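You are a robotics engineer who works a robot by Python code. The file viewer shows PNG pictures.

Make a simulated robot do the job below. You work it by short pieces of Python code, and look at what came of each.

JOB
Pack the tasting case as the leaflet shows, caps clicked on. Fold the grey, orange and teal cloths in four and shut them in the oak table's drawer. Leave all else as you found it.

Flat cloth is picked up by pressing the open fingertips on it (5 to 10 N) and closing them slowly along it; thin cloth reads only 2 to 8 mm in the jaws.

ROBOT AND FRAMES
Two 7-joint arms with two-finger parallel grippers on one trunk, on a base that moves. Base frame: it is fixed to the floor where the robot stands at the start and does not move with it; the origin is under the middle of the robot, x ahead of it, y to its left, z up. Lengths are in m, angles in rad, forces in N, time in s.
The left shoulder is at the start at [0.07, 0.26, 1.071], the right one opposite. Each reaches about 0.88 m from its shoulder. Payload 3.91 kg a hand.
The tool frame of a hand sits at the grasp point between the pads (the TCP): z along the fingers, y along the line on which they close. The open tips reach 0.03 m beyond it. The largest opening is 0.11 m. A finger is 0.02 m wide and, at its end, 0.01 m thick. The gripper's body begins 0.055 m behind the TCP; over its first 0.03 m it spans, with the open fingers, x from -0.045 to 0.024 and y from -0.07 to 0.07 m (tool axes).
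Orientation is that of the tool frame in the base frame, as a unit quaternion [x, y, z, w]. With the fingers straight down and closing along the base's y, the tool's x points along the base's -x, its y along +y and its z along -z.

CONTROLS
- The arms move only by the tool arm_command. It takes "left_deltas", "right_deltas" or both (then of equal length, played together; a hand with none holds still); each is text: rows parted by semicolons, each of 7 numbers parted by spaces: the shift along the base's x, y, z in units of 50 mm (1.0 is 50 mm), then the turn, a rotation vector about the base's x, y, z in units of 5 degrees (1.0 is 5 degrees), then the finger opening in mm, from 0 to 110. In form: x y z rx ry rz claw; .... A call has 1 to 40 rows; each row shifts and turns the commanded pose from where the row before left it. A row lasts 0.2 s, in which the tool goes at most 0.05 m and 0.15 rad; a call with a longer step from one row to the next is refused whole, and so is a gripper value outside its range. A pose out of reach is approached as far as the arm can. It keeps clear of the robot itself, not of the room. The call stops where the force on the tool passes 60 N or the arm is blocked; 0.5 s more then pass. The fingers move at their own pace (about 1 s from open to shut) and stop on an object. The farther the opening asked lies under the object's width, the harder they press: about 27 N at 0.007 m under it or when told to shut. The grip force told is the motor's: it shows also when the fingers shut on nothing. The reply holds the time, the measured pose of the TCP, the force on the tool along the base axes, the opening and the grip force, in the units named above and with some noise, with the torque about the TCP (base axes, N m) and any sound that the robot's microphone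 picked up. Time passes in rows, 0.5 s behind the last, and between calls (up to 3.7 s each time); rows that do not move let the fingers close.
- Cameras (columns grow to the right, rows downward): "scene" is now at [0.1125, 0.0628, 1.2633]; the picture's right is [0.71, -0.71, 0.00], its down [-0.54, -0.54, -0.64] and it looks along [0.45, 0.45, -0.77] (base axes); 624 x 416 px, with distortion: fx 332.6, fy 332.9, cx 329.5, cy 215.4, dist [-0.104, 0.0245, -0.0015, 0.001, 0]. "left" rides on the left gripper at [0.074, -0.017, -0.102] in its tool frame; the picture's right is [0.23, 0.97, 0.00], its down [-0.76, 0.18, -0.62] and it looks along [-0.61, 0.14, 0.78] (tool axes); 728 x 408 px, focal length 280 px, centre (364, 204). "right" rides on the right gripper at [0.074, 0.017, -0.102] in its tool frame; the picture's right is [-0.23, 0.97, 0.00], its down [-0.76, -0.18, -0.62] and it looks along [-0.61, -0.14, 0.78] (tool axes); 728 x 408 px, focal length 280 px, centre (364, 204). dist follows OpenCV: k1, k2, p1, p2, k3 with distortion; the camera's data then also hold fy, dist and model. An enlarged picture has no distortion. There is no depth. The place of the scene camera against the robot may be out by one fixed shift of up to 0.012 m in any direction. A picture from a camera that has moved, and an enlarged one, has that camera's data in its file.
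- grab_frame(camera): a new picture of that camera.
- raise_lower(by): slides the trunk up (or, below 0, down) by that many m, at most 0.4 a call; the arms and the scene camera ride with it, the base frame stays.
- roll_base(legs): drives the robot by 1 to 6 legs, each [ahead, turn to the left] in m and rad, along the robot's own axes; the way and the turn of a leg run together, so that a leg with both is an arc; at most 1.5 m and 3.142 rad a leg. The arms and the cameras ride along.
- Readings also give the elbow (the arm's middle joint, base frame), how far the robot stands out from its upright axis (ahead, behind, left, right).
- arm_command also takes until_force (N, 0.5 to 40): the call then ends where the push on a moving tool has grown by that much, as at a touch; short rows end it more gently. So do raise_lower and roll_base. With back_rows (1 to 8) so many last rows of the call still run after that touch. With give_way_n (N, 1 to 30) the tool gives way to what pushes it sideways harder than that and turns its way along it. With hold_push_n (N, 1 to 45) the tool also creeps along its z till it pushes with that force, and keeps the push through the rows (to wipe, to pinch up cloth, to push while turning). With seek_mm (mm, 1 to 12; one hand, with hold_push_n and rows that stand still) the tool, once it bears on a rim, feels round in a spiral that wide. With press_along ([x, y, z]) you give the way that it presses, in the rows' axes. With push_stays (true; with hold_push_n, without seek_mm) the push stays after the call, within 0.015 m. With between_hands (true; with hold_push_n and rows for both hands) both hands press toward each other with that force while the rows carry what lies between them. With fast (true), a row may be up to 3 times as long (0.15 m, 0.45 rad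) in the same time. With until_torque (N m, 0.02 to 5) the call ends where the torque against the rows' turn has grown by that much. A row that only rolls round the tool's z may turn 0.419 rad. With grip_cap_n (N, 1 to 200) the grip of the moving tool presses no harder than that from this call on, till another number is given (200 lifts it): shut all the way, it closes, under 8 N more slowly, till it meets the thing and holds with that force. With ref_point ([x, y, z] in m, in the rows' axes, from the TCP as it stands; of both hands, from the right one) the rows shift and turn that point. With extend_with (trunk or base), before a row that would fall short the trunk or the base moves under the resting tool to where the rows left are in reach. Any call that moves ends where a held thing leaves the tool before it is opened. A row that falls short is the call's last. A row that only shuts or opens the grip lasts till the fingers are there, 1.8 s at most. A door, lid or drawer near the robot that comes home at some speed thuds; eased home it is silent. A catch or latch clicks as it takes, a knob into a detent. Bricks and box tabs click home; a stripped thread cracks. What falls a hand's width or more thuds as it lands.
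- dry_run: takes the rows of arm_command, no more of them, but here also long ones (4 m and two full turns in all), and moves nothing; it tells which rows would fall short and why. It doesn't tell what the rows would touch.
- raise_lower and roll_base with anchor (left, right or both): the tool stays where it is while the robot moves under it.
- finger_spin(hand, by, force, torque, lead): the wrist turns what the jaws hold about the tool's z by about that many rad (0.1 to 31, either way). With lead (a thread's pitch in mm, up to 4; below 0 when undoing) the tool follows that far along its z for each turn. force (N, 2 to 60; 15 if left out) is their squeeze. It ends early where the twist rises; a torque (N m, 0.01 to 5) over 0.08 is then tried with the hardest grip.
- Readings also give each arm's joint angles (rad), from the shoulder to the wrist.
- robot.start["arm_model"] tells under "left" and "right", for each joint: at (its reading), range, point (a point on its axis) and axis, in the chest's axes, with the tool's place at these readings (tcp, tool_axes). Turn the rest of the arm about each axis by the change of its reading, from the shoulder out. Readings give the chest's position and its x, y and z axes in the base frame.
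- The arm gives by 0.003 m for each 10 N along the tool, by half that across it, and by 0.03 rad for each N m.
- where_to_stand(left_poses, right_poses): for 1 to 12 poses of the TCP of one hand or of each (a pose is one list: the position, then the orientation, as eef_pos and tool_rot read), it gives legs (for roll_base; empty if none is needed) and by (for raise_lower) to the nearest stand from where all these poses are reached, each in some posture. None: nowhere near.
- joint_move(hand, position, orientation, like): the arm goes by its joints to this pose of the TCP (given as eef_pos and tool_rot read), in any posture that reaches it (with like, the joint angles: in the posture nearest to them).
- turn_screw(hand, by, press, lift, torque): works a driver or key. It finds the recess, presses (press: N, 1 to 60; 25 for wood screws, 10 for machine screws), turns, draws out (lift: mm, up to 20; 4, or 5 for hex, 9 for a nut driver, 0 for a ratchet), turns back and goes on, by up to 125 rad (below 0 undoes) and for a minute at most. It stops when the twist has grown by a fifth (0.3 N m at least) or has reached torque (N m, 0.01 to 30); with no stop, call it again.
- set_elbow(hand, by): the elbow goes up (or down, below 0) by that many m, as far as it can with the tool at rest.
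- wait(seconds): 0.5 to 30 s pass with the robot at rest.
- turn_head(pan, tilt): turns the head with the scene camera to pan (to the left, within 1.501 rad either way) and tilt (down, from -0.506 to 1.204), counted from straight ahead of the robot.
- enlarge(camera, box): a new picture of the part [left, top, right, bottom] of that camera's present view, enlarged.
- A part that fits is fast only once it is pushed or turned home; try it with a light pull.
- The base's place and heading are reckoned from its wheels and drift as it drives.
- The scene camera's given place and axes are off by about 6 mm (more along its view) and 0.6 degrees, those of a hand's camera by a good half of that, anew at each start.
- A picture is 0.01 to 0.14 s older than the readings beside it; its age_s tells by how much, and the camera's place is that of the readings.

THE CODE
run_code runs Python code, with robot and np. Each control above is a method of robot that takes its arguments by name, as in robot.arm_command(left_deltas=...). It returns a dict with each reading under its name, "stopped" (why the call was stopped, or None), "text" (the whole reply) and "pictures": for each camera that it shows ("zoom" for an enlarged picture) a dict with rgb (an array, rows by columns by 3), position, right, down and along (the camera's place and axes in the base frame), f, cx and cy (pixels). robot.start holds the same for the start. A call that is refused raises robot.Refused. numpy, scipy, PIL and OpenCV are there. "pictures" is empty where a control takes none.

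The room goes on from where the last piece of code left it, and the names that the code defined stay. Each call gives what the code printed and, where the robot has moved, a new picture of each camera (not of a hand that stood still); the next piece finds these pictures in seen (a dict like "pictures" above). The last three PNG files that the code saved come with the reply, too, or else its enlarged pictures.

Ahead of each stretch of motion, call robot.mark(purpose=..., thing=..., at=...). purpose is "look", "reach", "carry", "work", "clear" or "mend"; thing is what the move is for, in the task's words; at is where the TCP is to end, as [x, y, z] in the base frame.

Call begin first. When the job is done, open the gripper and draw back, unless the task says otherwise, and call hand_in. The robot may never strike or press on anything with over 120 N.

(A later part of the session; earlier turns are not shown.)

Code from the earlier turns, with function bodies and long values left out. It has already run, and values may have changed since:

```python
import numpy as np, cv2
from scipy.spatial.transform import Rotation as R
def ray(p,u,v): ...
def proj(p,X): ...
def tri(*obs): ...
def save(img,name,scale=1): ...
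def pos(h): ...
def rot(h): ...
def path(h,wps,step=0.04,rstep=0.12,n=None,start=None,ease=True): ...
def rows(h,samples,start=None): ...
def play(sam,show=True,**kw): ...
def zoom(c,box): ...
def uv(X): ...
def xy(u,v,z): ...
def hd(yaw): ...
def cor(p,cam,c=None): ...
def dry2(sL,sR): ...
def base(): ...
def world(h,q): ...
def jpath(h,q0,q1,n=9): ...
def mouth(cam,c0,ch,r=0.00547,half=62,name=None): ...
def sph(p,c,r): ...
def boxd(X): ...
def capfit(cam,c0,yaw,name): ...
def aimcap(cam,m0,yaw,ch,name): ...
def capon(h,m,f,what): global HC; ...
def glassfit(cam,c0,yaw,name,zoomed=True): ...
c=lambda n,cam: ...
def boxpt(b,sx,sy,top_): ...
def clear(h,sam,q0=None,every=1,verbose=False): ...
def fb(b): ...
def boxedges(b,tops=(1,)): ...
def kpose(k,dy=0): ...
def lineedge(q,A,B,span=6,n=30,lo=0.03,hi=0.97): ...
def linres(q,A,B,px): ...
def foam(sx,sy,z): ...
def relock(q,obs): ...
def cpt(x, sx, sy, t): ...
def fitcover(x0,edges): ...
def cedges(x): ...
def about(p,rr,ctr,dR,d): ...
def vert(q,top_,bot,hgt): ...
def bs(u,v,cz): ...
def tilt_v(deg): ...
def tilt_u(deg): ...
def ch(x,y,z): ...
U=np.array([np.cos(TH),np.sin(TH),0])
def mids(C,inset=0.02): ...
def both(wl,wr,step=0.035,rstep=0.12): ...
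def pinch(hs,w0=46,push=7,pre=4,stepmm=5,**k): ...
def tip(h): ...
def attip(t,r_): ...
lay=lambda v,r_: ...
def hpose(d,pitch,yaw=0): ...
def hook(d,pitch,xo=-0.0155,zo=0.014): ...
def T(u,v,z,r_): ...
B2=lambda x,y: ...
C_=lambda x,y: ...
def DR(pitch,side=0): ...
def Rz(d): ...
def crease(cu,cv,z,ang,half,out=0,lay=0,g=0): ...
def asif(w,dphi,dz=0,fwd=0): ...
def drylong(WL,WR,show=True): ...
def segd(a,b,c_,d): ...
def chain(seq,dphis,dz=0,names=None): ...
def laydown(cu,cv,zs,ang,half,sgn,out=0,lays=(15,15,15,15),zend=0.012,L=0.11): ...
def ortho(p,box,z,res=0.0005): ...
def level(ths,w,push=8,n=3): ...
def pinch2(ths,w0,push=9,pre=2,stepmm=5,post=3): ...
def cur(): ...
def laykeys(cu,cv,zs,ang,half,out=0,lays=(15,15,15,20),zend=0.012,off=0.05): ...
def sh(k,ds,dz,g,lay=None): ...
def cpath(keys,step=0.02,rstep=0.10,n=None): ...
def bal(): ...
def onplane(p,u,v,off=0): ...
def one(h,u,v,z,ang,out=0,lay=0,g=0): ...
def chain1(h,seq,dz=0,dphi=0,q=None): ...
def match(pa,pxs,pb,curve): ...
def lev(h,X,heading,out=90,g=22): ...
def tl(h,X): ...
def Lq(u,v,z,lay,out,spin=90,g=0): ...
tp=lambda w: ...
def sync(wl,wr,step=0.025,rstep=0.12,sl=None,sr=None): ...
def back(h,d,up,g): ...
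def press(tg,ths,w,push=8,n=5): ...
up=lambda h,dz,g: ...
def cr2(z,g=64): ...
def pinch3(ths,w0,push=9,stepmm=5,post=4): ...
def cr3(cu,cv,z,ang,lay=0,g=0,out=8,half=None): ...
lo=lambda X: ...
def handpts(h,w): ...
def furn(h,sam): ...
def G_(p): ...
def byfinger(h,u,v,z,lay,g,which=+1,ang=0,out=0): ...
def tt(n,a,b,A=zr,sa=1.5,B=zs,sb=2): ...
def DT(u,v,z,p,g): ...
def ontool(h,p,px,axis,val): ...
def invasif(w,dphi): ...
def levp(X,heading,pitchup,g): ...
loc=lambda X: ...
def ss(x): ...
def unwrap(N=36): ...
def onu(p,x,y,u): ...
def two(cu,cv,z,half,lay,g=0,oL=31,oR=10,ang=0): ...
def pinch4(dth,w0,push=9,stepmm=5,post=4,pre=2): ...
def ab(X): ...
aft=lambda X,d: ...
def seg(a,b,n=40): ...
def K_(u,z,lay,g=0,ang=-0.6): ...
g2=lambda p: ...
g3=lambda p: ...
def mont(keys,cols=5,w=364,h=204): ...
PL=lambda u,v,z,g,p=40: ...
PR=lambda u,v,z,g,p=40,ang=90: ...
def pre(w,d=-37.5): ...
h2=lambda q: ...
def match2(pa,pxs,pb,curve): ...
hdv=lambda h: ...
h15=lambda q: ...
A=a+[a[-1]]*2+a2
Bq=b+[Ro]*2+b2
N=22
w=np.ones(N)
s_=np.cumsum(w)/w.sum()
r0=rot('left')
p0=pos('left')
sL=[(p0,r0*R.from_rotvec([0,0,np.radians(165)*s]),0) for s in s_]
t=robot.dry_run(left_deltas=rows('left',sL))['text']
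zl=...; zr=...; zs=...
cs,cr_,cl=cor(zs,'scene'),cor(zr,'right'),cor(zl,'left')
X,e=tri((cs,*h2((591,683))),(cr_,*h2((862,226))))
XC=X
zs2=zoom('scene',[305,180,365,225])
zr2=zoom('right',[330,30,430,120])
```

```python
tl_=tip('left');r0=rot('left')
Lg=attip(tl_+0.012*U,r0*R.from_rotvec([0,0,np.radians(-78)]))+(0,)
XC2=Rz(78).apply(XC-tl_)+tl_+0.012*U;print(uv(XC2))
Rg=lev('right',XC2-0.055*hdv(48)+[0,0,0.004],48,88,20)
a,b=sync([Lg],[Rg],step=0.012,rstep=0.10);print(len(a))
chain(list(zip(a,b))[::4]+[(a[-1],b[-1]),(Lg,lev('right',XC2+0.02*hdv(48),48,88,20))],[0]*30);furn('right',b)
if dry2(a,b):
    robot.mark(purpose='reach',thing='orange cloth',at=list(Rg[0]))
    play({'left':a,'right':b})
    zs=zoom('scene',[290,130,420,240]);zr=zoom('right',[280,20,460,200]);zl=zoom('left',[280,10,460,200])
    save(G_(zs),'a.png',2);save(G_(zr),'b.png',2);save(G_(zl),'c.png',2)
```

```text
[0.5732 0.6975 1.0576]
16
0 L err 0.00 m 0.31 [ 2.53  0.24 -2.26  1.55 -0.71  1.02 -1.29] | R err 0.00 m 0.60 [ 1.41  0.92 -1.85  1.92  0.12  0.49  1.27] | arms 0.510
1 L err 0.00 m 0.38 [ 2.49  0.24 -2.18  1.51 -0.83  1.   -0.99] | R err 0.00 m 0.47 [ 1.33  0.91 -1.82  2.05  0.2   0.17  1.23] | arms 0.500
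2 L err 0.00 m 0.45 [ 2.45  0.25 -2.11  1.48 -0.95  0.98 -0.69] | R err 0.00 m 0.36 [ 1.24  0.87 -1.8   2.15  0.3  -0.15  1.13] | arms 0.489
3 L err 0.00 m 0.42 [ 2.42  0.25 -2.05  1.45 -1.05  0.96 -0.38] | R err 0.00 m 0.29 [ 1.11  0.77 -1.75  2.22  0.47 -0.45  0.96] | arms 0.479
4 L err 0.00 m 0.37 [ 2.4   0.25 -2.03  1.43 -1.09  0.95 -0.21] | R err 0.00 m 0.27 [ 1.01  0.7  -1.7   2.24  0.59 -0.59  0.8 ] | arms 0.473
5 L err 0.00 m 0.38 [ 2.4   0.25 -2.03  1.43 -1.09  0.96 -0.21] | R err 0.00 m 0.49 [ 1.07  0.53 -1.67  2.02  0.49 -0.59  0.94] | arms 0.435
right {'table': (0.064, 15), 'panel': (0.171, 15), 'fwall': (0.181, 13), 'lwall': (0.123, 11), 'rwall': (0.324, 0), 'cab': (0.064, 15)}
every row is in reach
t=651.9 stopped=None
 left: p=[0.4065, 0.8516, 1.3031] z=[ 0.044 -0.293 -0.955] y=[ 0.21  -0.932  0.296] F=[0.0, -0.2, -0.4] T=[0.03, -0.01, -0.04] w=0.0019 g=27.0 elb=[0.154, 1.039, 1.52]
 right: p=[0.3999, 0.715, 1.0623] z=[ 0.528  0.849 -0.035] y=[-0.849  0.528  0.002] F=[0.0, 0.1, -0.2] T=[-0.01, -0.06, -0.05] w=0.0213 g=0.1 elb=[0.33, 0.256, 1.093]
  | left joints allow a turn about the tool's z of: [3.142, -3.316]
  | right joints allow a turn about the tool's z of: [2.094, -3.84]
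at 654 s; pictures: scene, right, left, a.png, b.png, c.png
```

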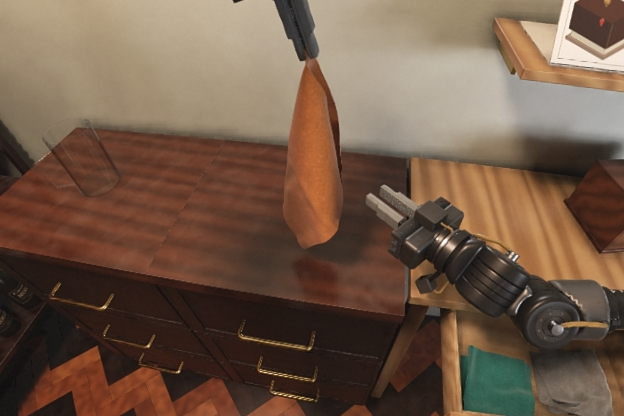

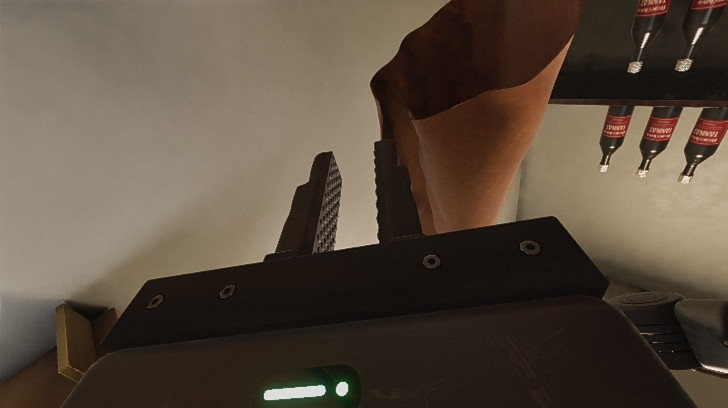

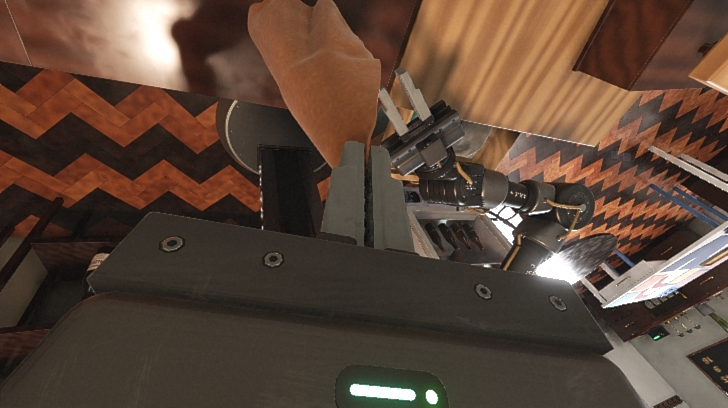

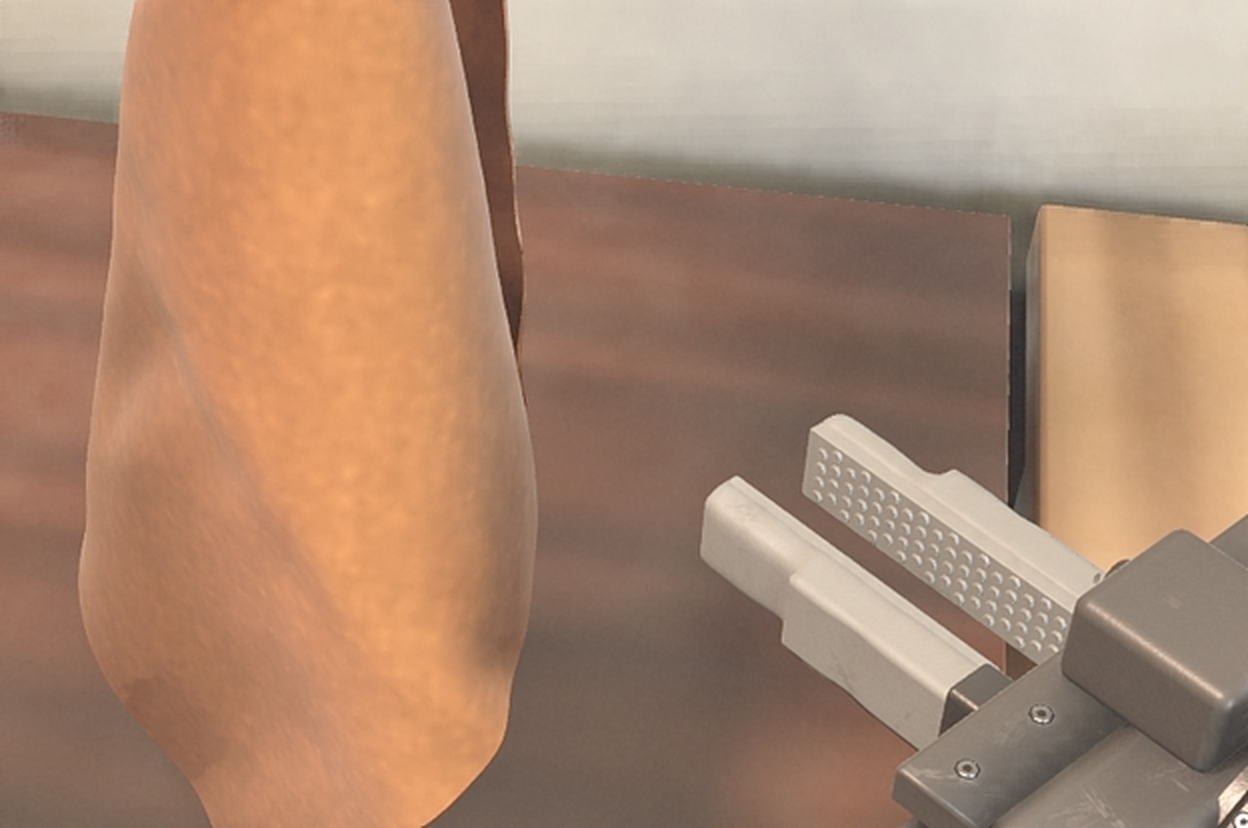

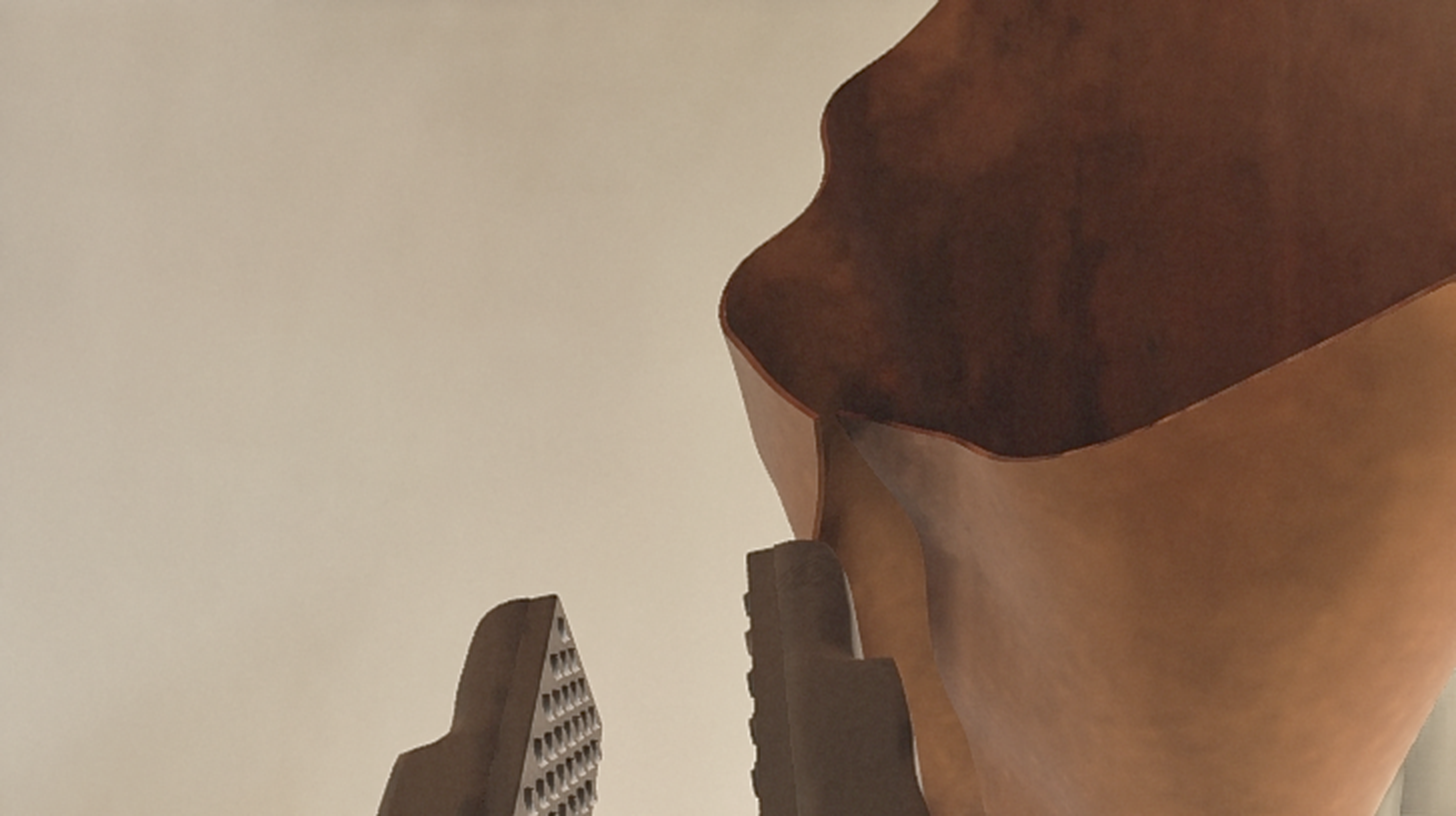

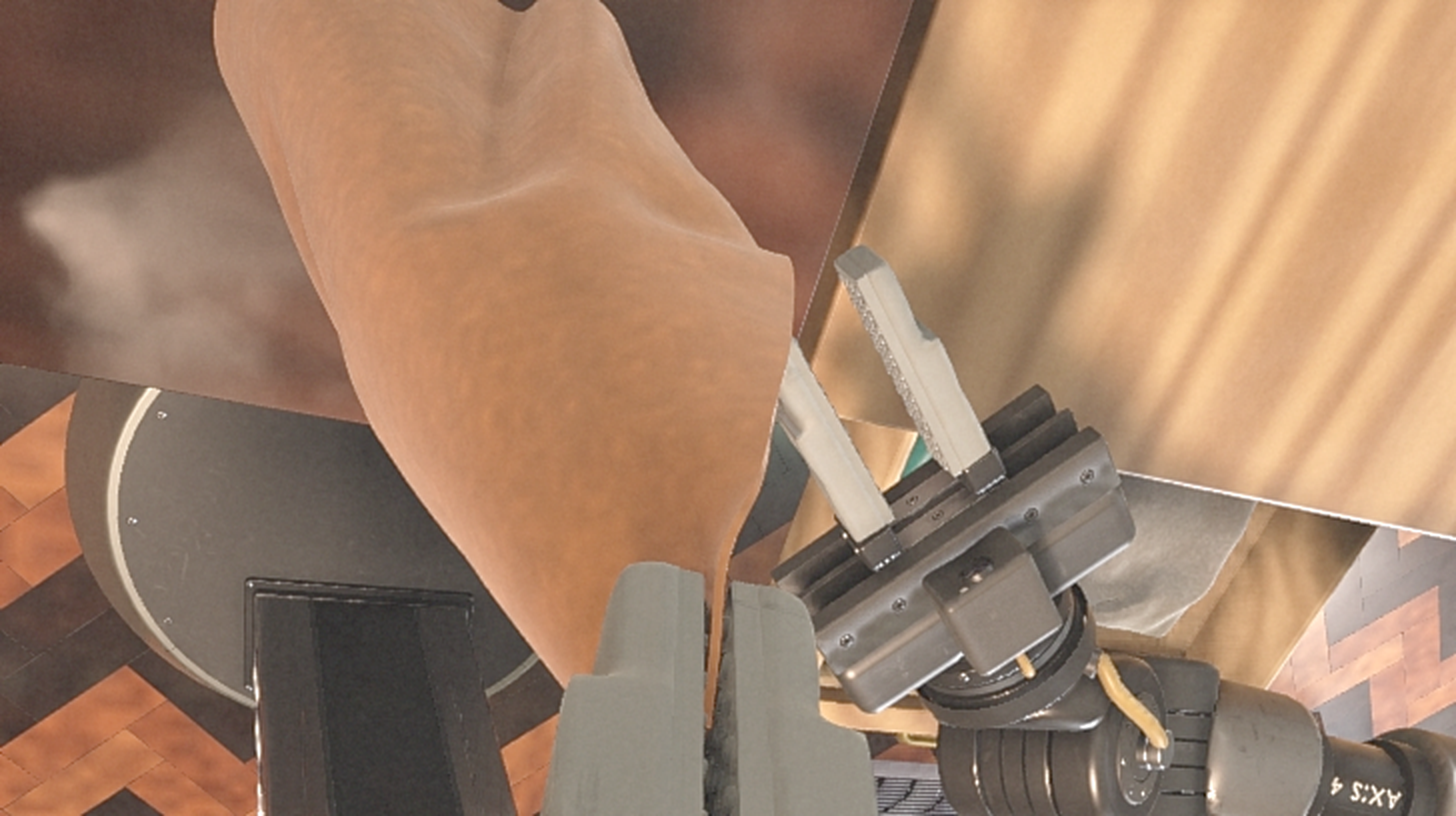

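```python
cs,cr_,cl=cor(zs,'scene'),cor(zr,'right'),cor(zl,'left');zrA=cr_
for n,q in(('C2',(818,418)),('B',(838,413)),('fold',(722,315))):
    o,d=ray(cr_,*h2(q));print(n)
    for t in(0.20,0.22,0.24,0.26,0.28): X=o+d*t;print('  ',t,uv(X).round(3),'dist T',np.linalg.norm(X-tip('left')).round(3),'scene',(proj(cs,X)*2).round(0),'left',(proj(cl,X)*2).round(0))
E1=match2(cr_,[(824,450),(823,490),(817,535)],cs,[(505,0),(509,100),(514,170),(523,260),(522,330),(519,380),(515,450),(510,520)])
```

```text
C2
   0.2 [0.556 0.715 1.058] dist T 0.222 scene [523. 399.] left [638. 172.]
   0.22 [0.568 0.729 1.064] dist T 0.214 scene [469. 335.] left [603. 110.]
   0.24 [0.581 0.743 1.071] dist T 0.207 scene [417. 271.] left [564.  41.]
   0.26 [0.594 0.757 1.077] dist T 0.203 scene [365. 210.] left [519. -38.]
   0.28 [0.606 0.771 1.084] dist T 0.2 scene [315. 149.] left [ 467. -129.]
B
   0.2 [0.554 0.717 1.058] dist T 0.221 scene [513. 405.] left [629. 180.]
   0.22 [0.566 0.731 1.064] dist T 0.213 scene [458. 341.] left [592. 119.]
   0.24 [0.578 0.746 1.071] dist T 0.207 scene [405. 278.] left [551.  51.]
   0.26 [0.591 0.76  1.077] dist T 0.202 scene [352. 217.] left [504. -26.]
   0.28 [0.603 0.774 1.084] dist T 0.2 scene [300. 156.] left [ 451. -114.]
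fold
   0.2 [0.567 0.711 1.041] dist T 0.239 scene [543. 420.] left [648. 113.]
   0.22 [0.581 0.725 1.046] dist T 0.234 scene [493. 360.] left [615.  43.]
   0.24 [0.594 0.738 1.051] dist T 0.23 scene [445. 301.] left [578. -35.]
   0.26 [0.608 0.752 1.056] dist T 0.227 scene [398. 244.] left [ 536. -123.]
   0.28 [0.622 0.766 1.061] dist T 0.227 scene [351. 188.] left [ 489. -224.]
(824, 450) -> [519. 378.] [0.5567 0.716  1.0632] [0.0, 0.0]
(823, 490) -> [521. 350.] [0.5585 0.7161 1.07  ] [0.0, 0.0]
(817, 535) -> [522. 311.] [0.562  0.7165 1.0783] [0.0001, 0.0001]
at 654 s; pictures: none, as the robot has not moved
```

```python
XC=xy(0.556,0.715,1.058)
Rg=lev('right',XC-0.02*hdv(33)-0.002*hdv(123)+[0,0,0.005],33,88,17)
b=path('right',[Rg],step=0.01,rstep=0.06);chain1('right',[b[-1],lev('right',XC+0.022*hdv(33),33,88,17)]);furn('right',b)
t=robot.dry_run(right_deltas=rows('right',b))['text'];print(t)
if 'every row' in t:
    robot.mark(purpose='reach',thing='orange cloth',at=list(Rg[0]))
    play({'right':b})
    zs=zoom('scene',[310,150,390,225]);zr=zoom('right',[290,50,450,190])
    save(G_(zs),'a.png',1.5);save(g2(zr),'b.png',2)
```

```text
0 err 0.01 m 0.30 [ 0.77  0.33 -1.57  2.21  1.1  -0.84  0.13] elbow [0.35 0.32 0.99] wrist [0.36 0.58 1.07]
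1 err 0.00 m 0.45 [ 0.83  0.31 -1.55  2.06  0.94 -0.84  0.34] elbow [0.37 0.33 1.  ] wrist [0.39 0.61 1.07]
right {'table': (0.064, 0), 'panel': (0.173, 0), 'fwall': (0.184, 0), 'lwall': (0.128, 0), 'rwall': (0.424, 0), 'cab': (0.064, 0)}
every row is in reach
t=658.5 stopped=None
 left: p=[0.4064, 0.8517, 1.3033] z=[ 0.046 -0.293 -0.955] y=[ 0.21  -0.932  0.296] F=[-0.1, -0.7, -0.3] T=[0.11, -0.02, -0.04] w=0.0019 g=26.9 elb=[0.154, 1.039, 1.52]
 right: p=[0.3897, 0.7641, 1.0641] z=[ 0.732  0.68  -0.032] y=[-0.681  0.733  0.005] F=[-0.4, 0.0, 0.2] T=[-0.06, -0.05, -0.09] w=0.0181 g=0.0 elb=[0.292, 0.373, 0.987]
  | right joints allow a turn about the tool's z of: [2.793, -3.142]
at 659 s; pictures: scene, right, a.png, b.png
```

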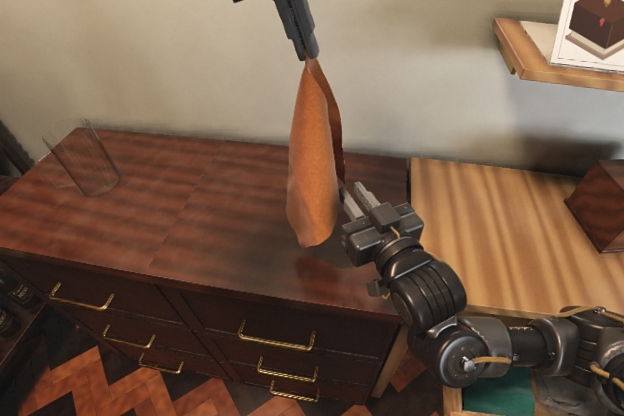

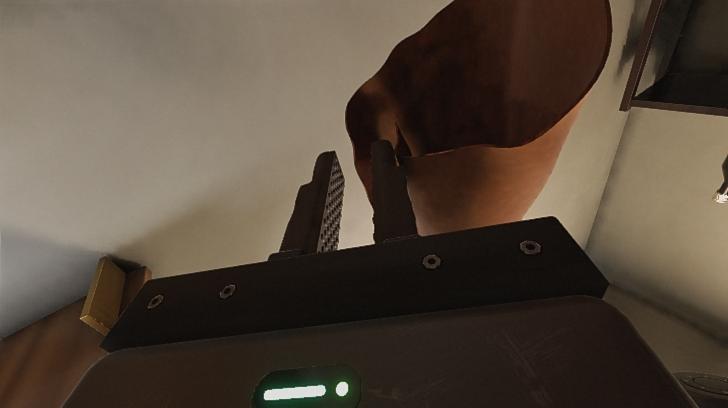

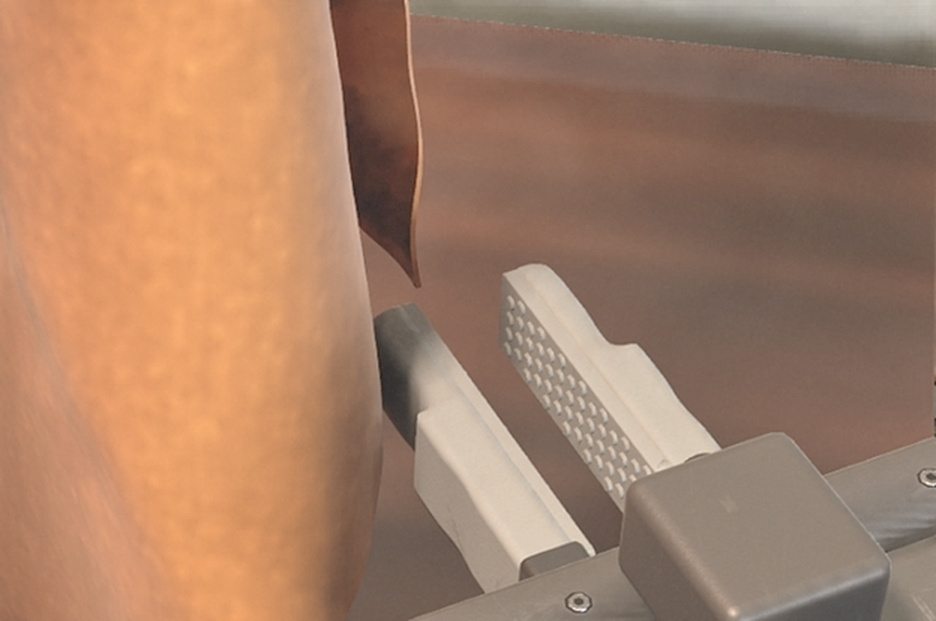

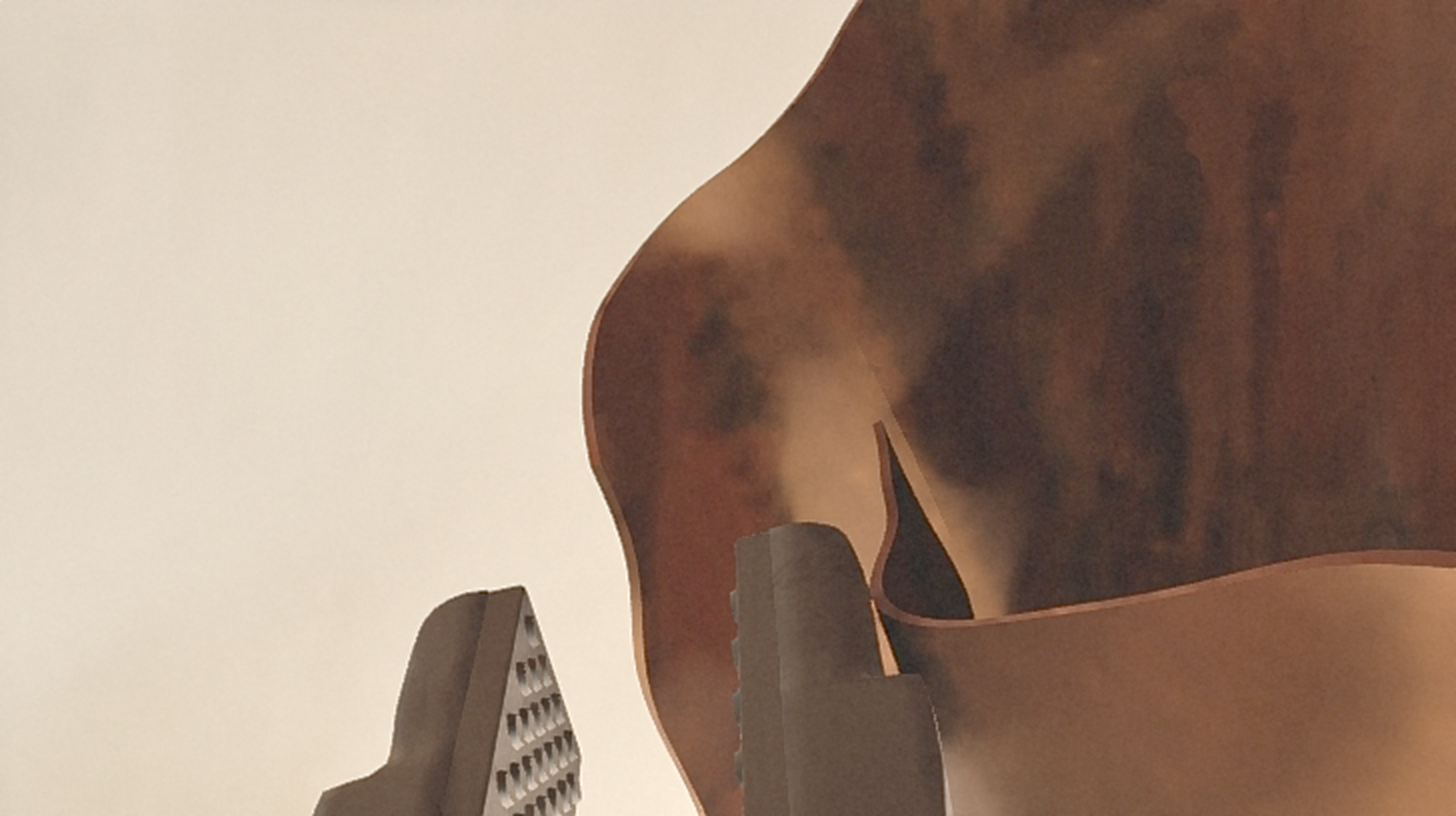

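```python
cs,cr_=cor(zs,'scene'),cor(zr,'right')
X,e=tri((cs,*h15((417,288))),(cr_,*h2((592,463))));print(uv(X).round(4),e,tl('right',X));XC=X
for q in((412,245),(420,150),(412,60)):
    o=match2(cs,[(q[0]/1.5*2,q[1]/1.5*2)],cr_,[(592,463),(620,520),(636,590),(640,670),(665,740),(700,812)]);print(tl('right',o[0]))
for q in((390,255),(362,232)):
    o=match2(cs,[(q[0]/1.5*2,q[1]/1.5*2)],cr_,[(592,463),(585,400),(592,330),(630,265),(690,195),(770,130)]);print(tl('right',o[0]))
```

```text
[0.5579 0.711  1.0517] [0.0003, 0.0003] [ 0.0108 -0.002   0.0199]
(549.3333333333334, 326.6666666666667) -> [623. 534.] [0.5603 0.713  1.0611] [0.0, 0.0]
[ 0.0013 -0.0017  0.0227]
(560.0, 200.0) -> [651. 701.] [0.5648 0.7126 1.0828] [0.0, 0.0]
[-0.0204 -0.0043  0.0256]
(549.3333333333334, 80.0) -> [699. 810.] [0.5688 0.7158 1.1018] [0.0005, 0.0005]
[-0.0397 -0.0037  0.03  ]
(520.0, 340.0) -> [587. 379.] [0.5706 0.7184 1.0483] [0.0, 0.0]
[ 0.0137 -0.0028  0.0347]
(482.6666666666667, 309.3333333333333) -> [599. 318.] [0.5796 0.7257 1.0459] [0.0, 0.0]
[ 0.0158 -0.0016  0.0462]
at 659 s; pictures: none, as the robot has not moved
```

```python
Rg=(pos('right')+rot('right').apply([0.0035,-0.002,0.045]),rot('right'),17)
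robot.mark(purpose='reach',thing='orange cloth',at=list(Rg[0]))
s=path('right',[Rg],step=0.011);s+=[(Rg[0],Rg[1],0)]*2
play({'right':s})
zs=zoom('scene',[280,50,400,250]);zr=zoom('right',[290,50,450,190])
save(G_(zs),'a.png',1.5);save(g2(zr),'b.png',1.5);print(uv(tip('left')),uv(tip('right')),np.linalg.norm(tip('left')-tip('right')))
```

```text
t=661.9 stopped=None
 left: p=[0.4064, 0.8515, 1.3033] z=[ 0.046 -0.293 -0.955] y=[ 0.21  -0.932  0.296] F=[0.0, -0.4, -0.2] T=[0.07, -0.02, -0.04] w=0.0019 g=27.0 elb=[0.154, 1.039, 1.52]
 right: p=[0.424, 0.7934, 1.059] z=[ 0.732  0.68  -0.032] y=[-0.681  0.733  0.005] F=[-0.6, 0.2, -0.1] T=[-0.05, -0.07, -0.12] w=0.0019 g=27.0 elb=[0.316, 0.385, 1.013]
  | right joints allow a turn about the tool's z of: [2.793, -3.491]
[0.5466 0.76   1.2747] [0.5792 0.725  1.0581] 0.22182751330832529
at 663 s; pictures: scene, right, a.png, b.png
```

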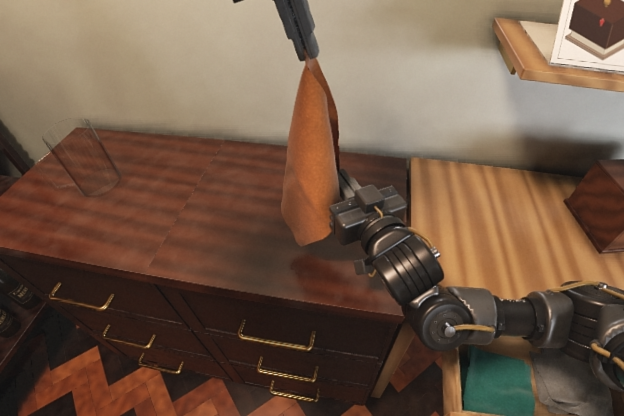

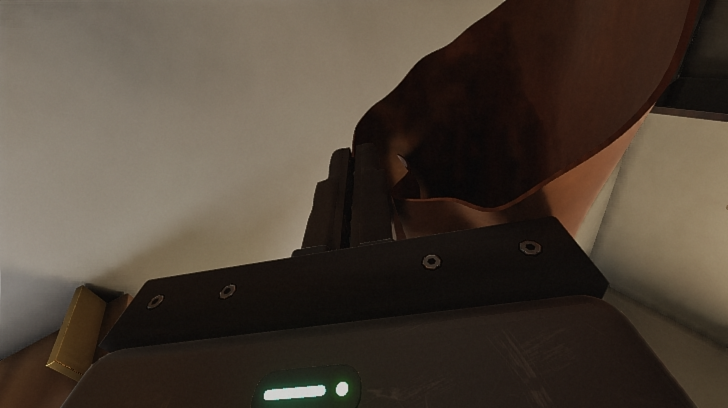

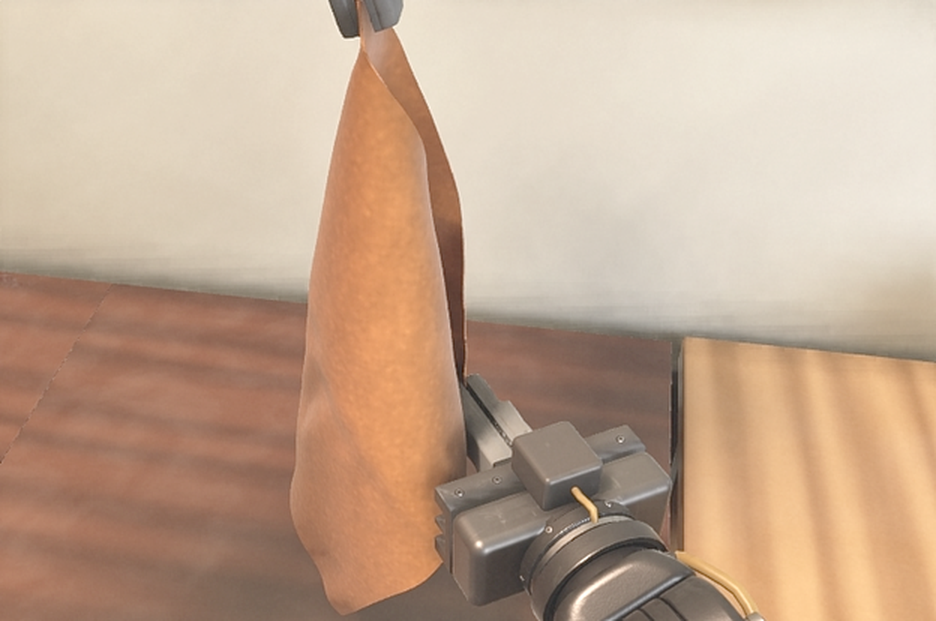

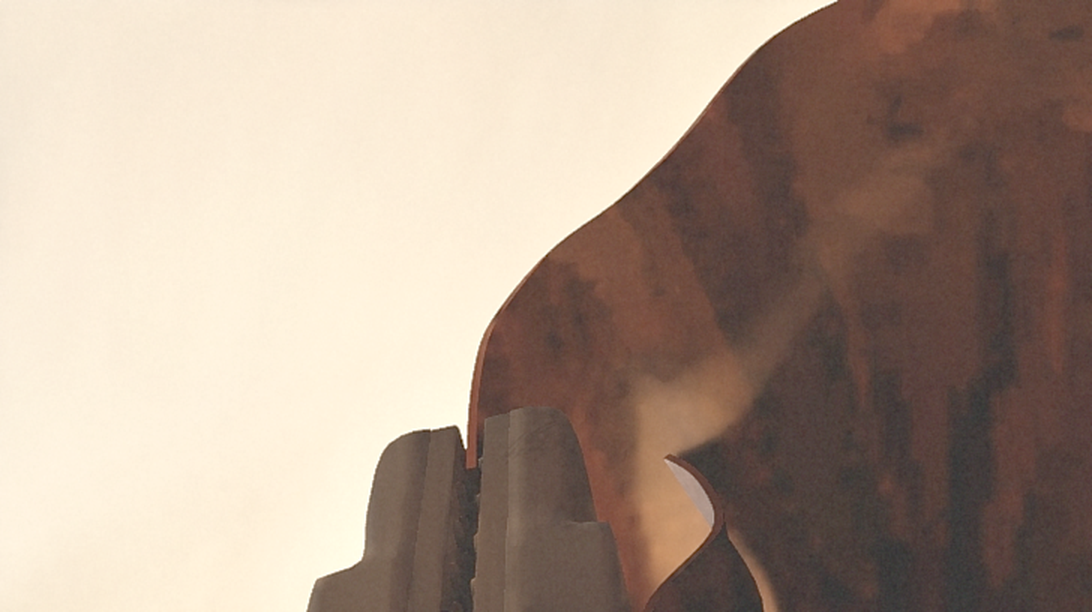

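```python
def slerp(a,b,f): return R.from_rotvec(f*(b*a.inv()).as_rotvec())*a
l0=uv(tip('left'));r0_=uv(tip('right'));rl0=rot('left');rl1=one('left',0.6,0.8,1.2,-180,-45,0,0)[1]
def spread(N=26):
    sL=[];sR=[]
    w=np.ones(N);w[0]=0.5;w[-1]=0.35;w[-2]=0.75;s_=np.cumsum(w)/w.sum()
    m0=(l0+r0_)/2;m1=np.array([0.62,0.75,1.185]);d0=l0-r0_;ph0=np.arctan2(d0[1],-(-d0[2]))
    for s in s_:
        ph=ph0+(np.pi/2-ph0)*s;rad=np.hypot(d0[1],d0[2])+(0.205-np.hypot(d0[1],d0[2]))*ss(s/0.3)
        d=np.array([d0[0]*(1-s),rad*np.sin(ph),rad*np.cos(ph)]);m=m0+(m1-m0)*s
        sL.append(attip(xy(*(m+d/2)),slerp(rl0,rl1,s))+(0,))
        sR.append(one('right',*(m-d/2),-57*(1-ss(s/0.7)),88-76*s,0,0))
    return sL,sR
sL,sR=spread()
for s in(sL,sR): print(max(np.linalg.norm(a[0]-b[0]) for a,b in zip(s,s[1:])),max((a[1]*b[1].inv()).magnitude() for a,b in zip(s,s[1:])))
print((sR[0][1]*rot('right').inv()).magnitude(),(sL[0][1]*rot('left').inv()).magnitude(),np.linalg.norm(sR[0][0]-pos('right')),np.linalg.norm(sL[0][0]-pos('left')))
ok=dry2(sL,sR);clear('right',sR,every=2)
chain(list(zip(sL,sR))[::3]+[(sL[-1],sR[-1])],[0]*20)
print(min(np.linalg.norm(handpts('left',a)[:,None]-handpts('right',b)[None],axis=2).min() for a,b in zip(sL,sR)))
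```

```text
0.00732574642481789 0.06815793908945307
0.008949486908332575 0.10182181153091723
0.030470090165393152 0.03407896954472627 0.003651190813563064 0.003684986239490476
every row is in reach
right least shelf clearance (np.float64(0.008), 'p6', 14)
0 L err 0.00 m 0.42 [ 2.41  0.26 -2.05  1.45 -1.05  0.95 -0.23] | R err 0.00 m 0.45 [ 0.88  0.33 -1.58  2.06  0.9  -0.88  0.41] | arms 0.419
1 L err 0.00 m 0.49 [ 2.41  0.34 -2.06  1.51 -0.98  0.89 -0.39] | R err 0.02 m 0.38 [ 1.12  0.5  -1.54  2.14  0.21 -1.    1.12] | arms 0.404
2 L err 0.00 m 0.49 [ 2.39  0.42 -2.07  1.55 -0.91  0.84 -0.58] | R err 0.01 m 0.42 [ 1.42  0.59 -1.57  2.09 -0.36 -0.65  1.68] | arms 0.398
3 L err 0.00 m 0.48 [ 2.36  0.48 -2.09  1.57 -0.84  0.81 -0.78] | R err 0.00 m 0.57 [ 1.57  0.61 -1.57  1.94 -0.56 -0.18  1.69] | arms 0.401
4 L err 0.00 m 0.46 [ 2.33  0.54 -2.1   1.58 -0.78  0.8  -0.99] | R err 0.00 m 0.75 [ 1.71  0.55 -1.6   1.73 -0.72  0.21  1.55] | arms 0.401
5 L err 0.00 m 0.44 [ 2.29  0.58 -2.12  1.56 -0.71  0.81 -1.21] | R err 0.00 m 0.60 [ 1.84  0.45 -1.68  1.55 -0.87  0.45  1.41] | arms 0.395
6 L err 0.00 m 0.42 [ 2.24  0.61 -2.14  1.53 -0.65  0.84 -1.43] | R err 0.00 m 0.47 [ 1.96  0.34 -1.77  1.43 -0.99  0.56  1.36] | arms 0.385
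7 L err 0.00 m 0.40 [ 2.19  0.62 -2.16  1.48 -0.58  0.89 -1.64] | R err 0.00 m 0.37 [ 2.07  0.2  -1.88  1.3  -1.1   0.67  1.31] | arms 0.373
8 L err 0.00 m 0.38 [ 2.14  0.61 -2.19  1.42 -0.51  0.96 -1.83] | R err 0.00 m 0.30 [ 2.17  0.04 -2.04  1.14 -1.17  0.82  1.24] | arms 0.360
9 L err 0.00 m 0.39 [ 2.13  0.61 -2.18  1.41 -0.52  0.97 -1.87] | R err 0.00 m 0.30 [ 2.18  0.02 -2.07  1.12 -1.16  0.84  1.23] | arms 0.359
0.15676453545514413
at 663 s; pictures: scene
```

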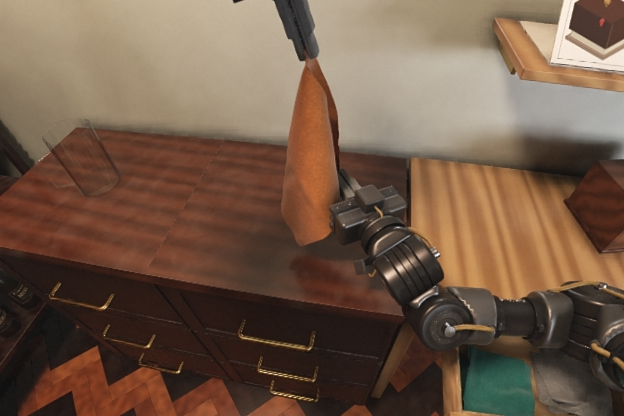

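```python
def spread(N=26):
    sL=[];sR=[]
    w=np.ones(N);w[0]=0.5;w[-1]=0.35;w[-2]=0.75;s_=np.cumsum(w)/w.sum()
    m0=(l0+r0_)/2;m1=np.array([0.61,0.755,1.185]);d0=l0-r0_;ph0=np.arctan2(d0[1],d0[2])
    for s in s_:
        ph=ph0+(np.pi/2-ph0)*s;rad=np.hypot(d0[1],d0[2])+(0.205-np.hypot(d0[1],d0[2]))*ss(s/0.3)
        d=np.array([d0[0]*(1-s),rad*np.sin(ph),rad*np.cos(ph)]);m=m0+(m1-m0)*np.array([s*s,s,s])
        sL.append(attip(xy(*(m+d/2)),slerp(rl0,rl1,s))+(0,))
        sR.append(one('right',*(m-d/2),-57*(1-s),88-76*s,0,0))
    return sL,sR
sL,sR=spread()
ok=dry2(sL,sR);clear('right',sR,every=1)
chain(list(zip(sL,sR))[::3]+[(sL[-1],sR[-1])],[0]*20)
```

```text
every row is in reach
right least shelf clearance (np.float64(0.062), 'cam', 21)
0 L err 0.00 m 0.42 [ 2.42  0.26 -2.05  1.45 -1.05  0.95 -0.23] | R err 0.00 m 0.44 [ 0.9   0.35 -1.58  2.07  0.87 -0.88  0.45] | arms 0.419
1 L err 0.00 m 0.49 [ 2.41  0.36 -2.05  1.54 -0.98  0.88 -0.38] | R err 0.02 m 0.36 [ 1.16  0.51 -1.59  2.15  0.21 -0.97  1.15] | arms 0.406
2 L err 0.00 m 0.51 [ 2.4   0.44 -2.05  1.6  -0.91  0.82 -0.55] | R err 0.01 m 0.36 [ 1.46  0.57 -1.63  2.15 -0.35 -0.78  1.75] | arms 0.395
3 L err 0.00 m 0.50 [ 2.38  0.52 -2.06  1.64 -0.85  0.78 -0.75] | R err 0.00 m 0.43 [ 1.63  0.58 -1.63  2.09 -0.59 -0.48  1.93] | arms 0.392
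4 L err 0.00 m 0.49 [ 2.35  0.58 -2.08  1.65 -0.79  0.77 -0.97] | R err 0.00 m 0.54 [ 1.75  0.56 -1.63  1.97 -0.74 -0.18  1.94] | arms 0.390
5 L err 0.00 m 0.47 [ 2.3   0.63 -2.1   1.64 -0.73  0.78 -1.19] | R err 0.00 m 0.59 [ 1.85  0.49 -1.64  1.82 -0.88  0.1   1.86] | arms 0.388
6 L err 0.00 m 0.45 [ 2.26  0.66 -2.12  1.6  -0.67  0.81 -1.42] | R err 0.00 m 0.47 [ 1.96  0.39 -1.7   1.63 -1.    0.34  1.71] | arms 0.382
7 L err 0.00 m 0.42 [ 2.2   0.66 -2.14  1.54 -0.6   0.87 -1.64] | R err 0.00 m 0.37 [ 2.07  0.24 -1.82  1.42 -1.1   0.56  1.52] | arms 0.372
8 L err 0.00 m 0.40 [ 2.15  0.65 -2.17  1.46 -0.54  0.94 -1.85] | R err 0.01 m 0.31 [ 2.18  0.06 -2.01  1.21 -1.15  0.79  1.31] | arms 0.360
9 L err 0.00 m 0.41 [ 2.13  0.64 -2.16  1.45 -0.55  0.95 -1.88] | R err 0.00 m 0.32 [ 2.19  0.03 -2.05  1.18 -1.15  0.82  1.28] | arms 0.359
at 663 s; pictures: scene
```

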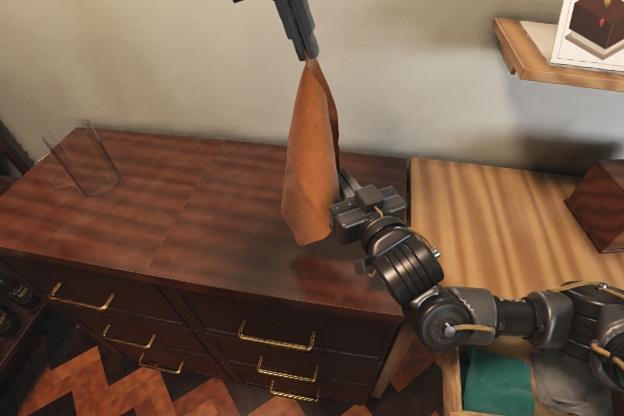

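```python
robot.mark(purpose='work',thing='orange cloth',at=list(sR[-1][0]))
play({'left':sL,'right':sR})
z1=zoom('scene',[210,70,440,250]);save(G_(z1),'z1.png',2)
```

```text
t=668.3 stopped=None
 left: p=[0.4503, 0.9697, 1.2066] z=[ 0.122 -0.696 -0.707] y=[-0.985 -0.171 -0.001] F=[0.1, -0.4, -0.2] T=[0.06, 0.04, 0.0] w=0.0019 g=26.3 elb=[0.14, 1.177, 1.416]
 right: p=[0.4893, 0.7403, 1.2141] z=[-0.032  0.209 -0.977] y=[-0.986 -0.165 -0.004] F=[-0.5, -0.2, -0.9] T=[0.05, -0.08, -0.06] w=0.0019 g=27.1 elb=[0.333, 0.492, 1.453]
  | left joints allow a turn about the tool's z of: [1.396, -5.236]
  | right joints allow a turn about the tool's z of: [1.92, -4.712]
at 669 s; pictures: scene, right, left, z1.png
```

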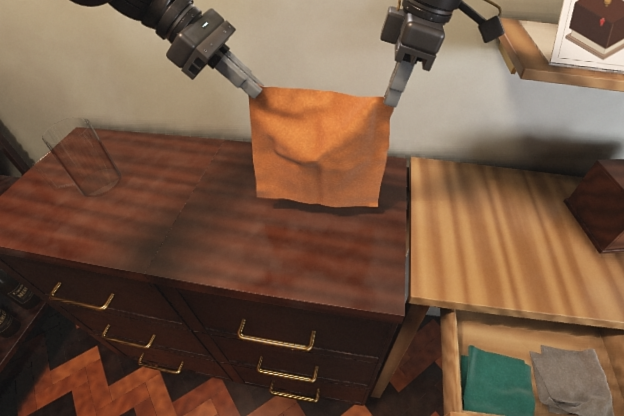

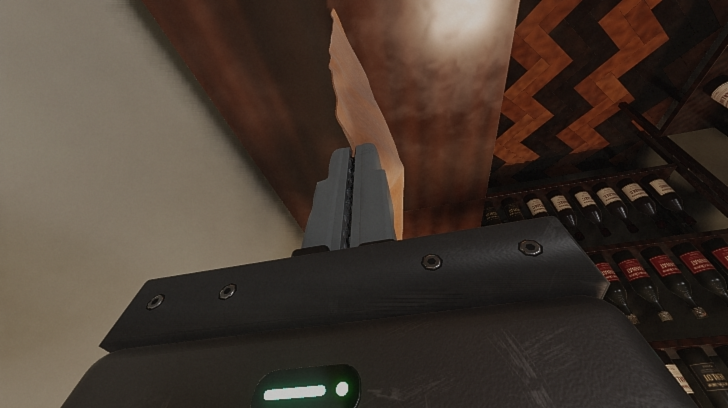

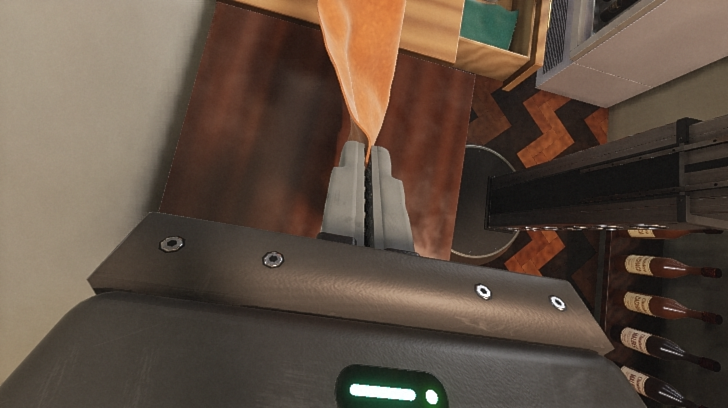

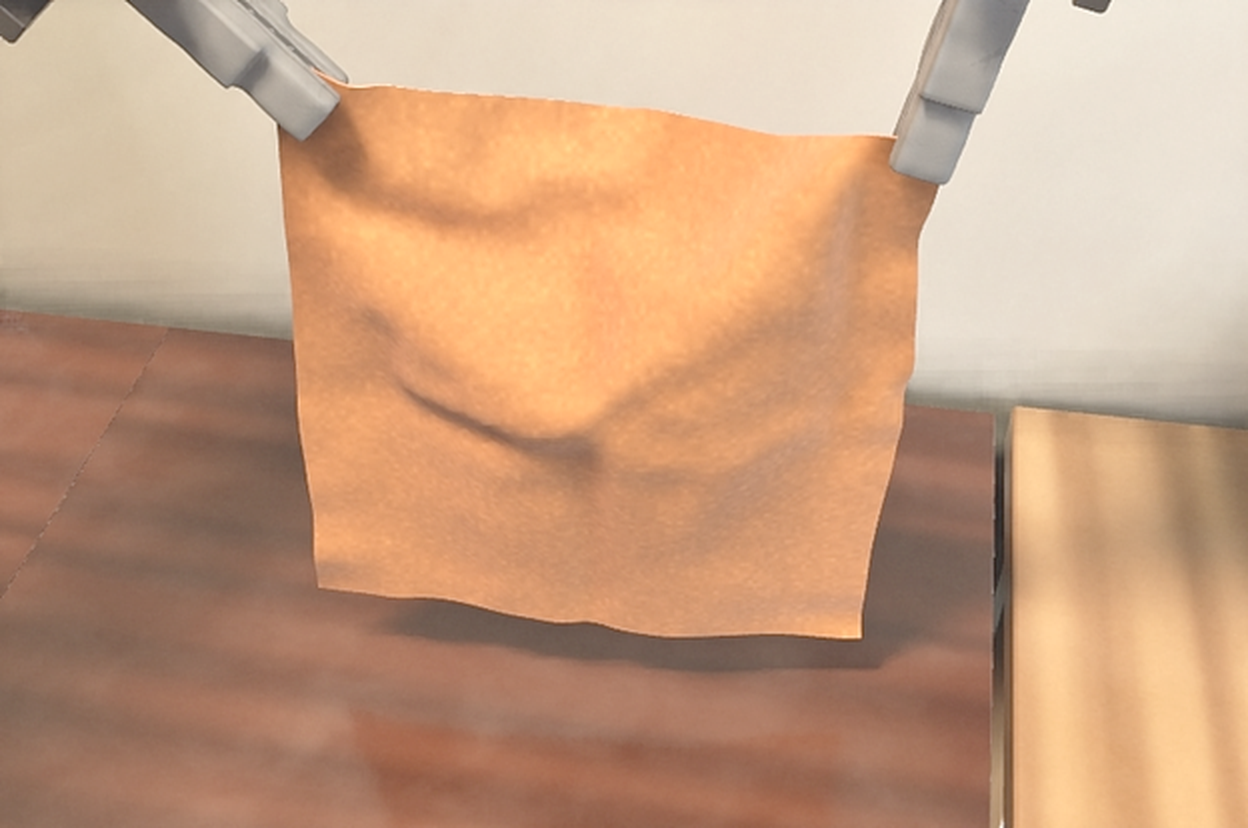

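```python
zc_=cor(z1,'scene')
for n,(x,y) in dict(BL=(318,587),BR=(862,639),TL=(345,85),TR=(895,137),Ledge=(279,125),Redge=(938,186),mid=(650,110)).items():
    print(n,[onu(zc_,x/2,y/2,u).round(3) for u in(0.62,0.61,0.60)])
def two2(cu,cv,z,half,lay,g=0,oL=42,oR=12,dzL=0):
    a_,b_=crease(cu,cv,z,0,half,oL,lay,g)[0],crease(cu,cv,z,0,half,oR,lay,g)[1]
    return attip(tp(a_)+[0,0,dzL],a_[1]*R.from_rotvec([0,0,np.pi]))+(g,),b_
print((two2(0.61,0.755,1.185,0.1025,0,0,45)[0][1]*rot('left').inv()).magnitude())
A_=two2(0.712,0.755,1.16,0.1075,10)
sL,sR=sync([A_[0]],[A_[1]],step=0.014)
K=[A_,two2(0.712,0.755,1.14,0.108,12),two2(0.69,0.755,1.115,0.108,15),two2(0.60,0.755,1.025,0.108,24),two2(0.52,0.755,0.952,0.108,31,oL=38),two2(0.462,0.755,0.9145,0.108,34,oL=35)]
chain(K,[0]*9)
a,b=sync([k[0] for k in K],[k[1] for k in K],step=0.02);dry2(a,b);clear('right',b,every=2);furn('left',a);furn('right',b);print(len(a))
```

```text
BL [array([0.62 , 0.906, 0.931]), array([0.61 , 0.901, 0.941]), array([0.6  , 0.897, 0.952])]
BR [array([0.62 , 0.645, 0.936]), array([0.61 , 0.645, 0.947]), array([0.6  , 0.646, 0.957])]
TL [array([0.62 , 0.853, 1.188]), array([0.61 , 0.85 , 1.193]), array([0.6  , 0.846, 1.198])]
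TR [array([0.62 , 0.661, 1.184]), array([0.61 , 0.661, 1.19 ]), array([0.6  , 0.662, 1.195])]
Ledge [array([0.62 , 0.88 , 1.171]), array([0.61 , 0.876, 1.176]), array([0.6  , 0.872, 1.182])]
Redge [array([0.62 , 0.644, 1.167]), array([0.61 , 0.645, 1.173]), array([0.6  , 0.645, 1.179])]
mid [array([0.62 , 0.745, 1.187]), array([0.61 , 0.744, 1.192]), array([0.6  , 0.742, 1.198])]
0.0020180661937502153
0 L err 0.00 m 0.26 [ 2.03  0.45 -2.31  1.07 -0.34  1.01 -1.96] | R err 0.01 m 0.30 [ 2.08 -0.1  -2.24  0.81 -1.04  0.83  1.11] | arms 0.362
1 L err 0.00 m 0.27 [ 2.01  0.47 -2.29  1.12 -0.33  0.93 -1.99] | R err 0.00 m 0.36 [ 2.06 -0.05 -2.17  0.92 -1.01  0.68  1.15] | arms 0.363
2 L err 0.00 m 0.29 [ 2.01  0.56 -2.27  1.31 -0.33  0.76 -2.04] | R err 0.00 m 0.46 [ 2.05  0.06 -2.08  1.2  -0.98  0.45  1.28] | arms 0.363
3 L err 0.00 m 0.27 [ 1.94  0.79 -2.3   1.81 -0.23  0.26 -2.21] | R err 0.01 m 0.52 [ 1.98  0.18 -2.05  1.81 -0.91 -0.13  1.62] | arms 0.363
4 L err 0.00 m 0.24 [ 1.78  0.92 -2.33  2.12 -0.15 -0.17 -2.43] | R err 0.01 m 0.40 [ 1.87  0.07 -2.12  2.11 -0.99 -0.58  1.95] | arms 0.353
5 L err 0.00 m 0.23 [ 1.62  0.99 -2.32  2.28 -0.06 -0.43 -2.63] | R err 0.01 m 0.26 [ 1.8  -0.13 -2.23  2.25 -1.15 -0.79  2.34] | arms 0.346
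every row is in reach
right least shelf clearance (np.float64(0.04), 'cam', 6)
left {'table': (0.28, 24), 'panel': (0.399, 25), 'fwall': (0.413, 25), 'lwall': (0.375, 25), 'rwall': (0.727, 25), 'cab': (0.004, 25)}
right {'table': (0.062, 25), 'panel': (0.153, 25), 'fwall': (0.162, 25), 'lwall': (0.131, 25), 'rwall': (0.41, 25), 'cab': (0.007, 25)}
26
at 669 s; pictures: scene
```

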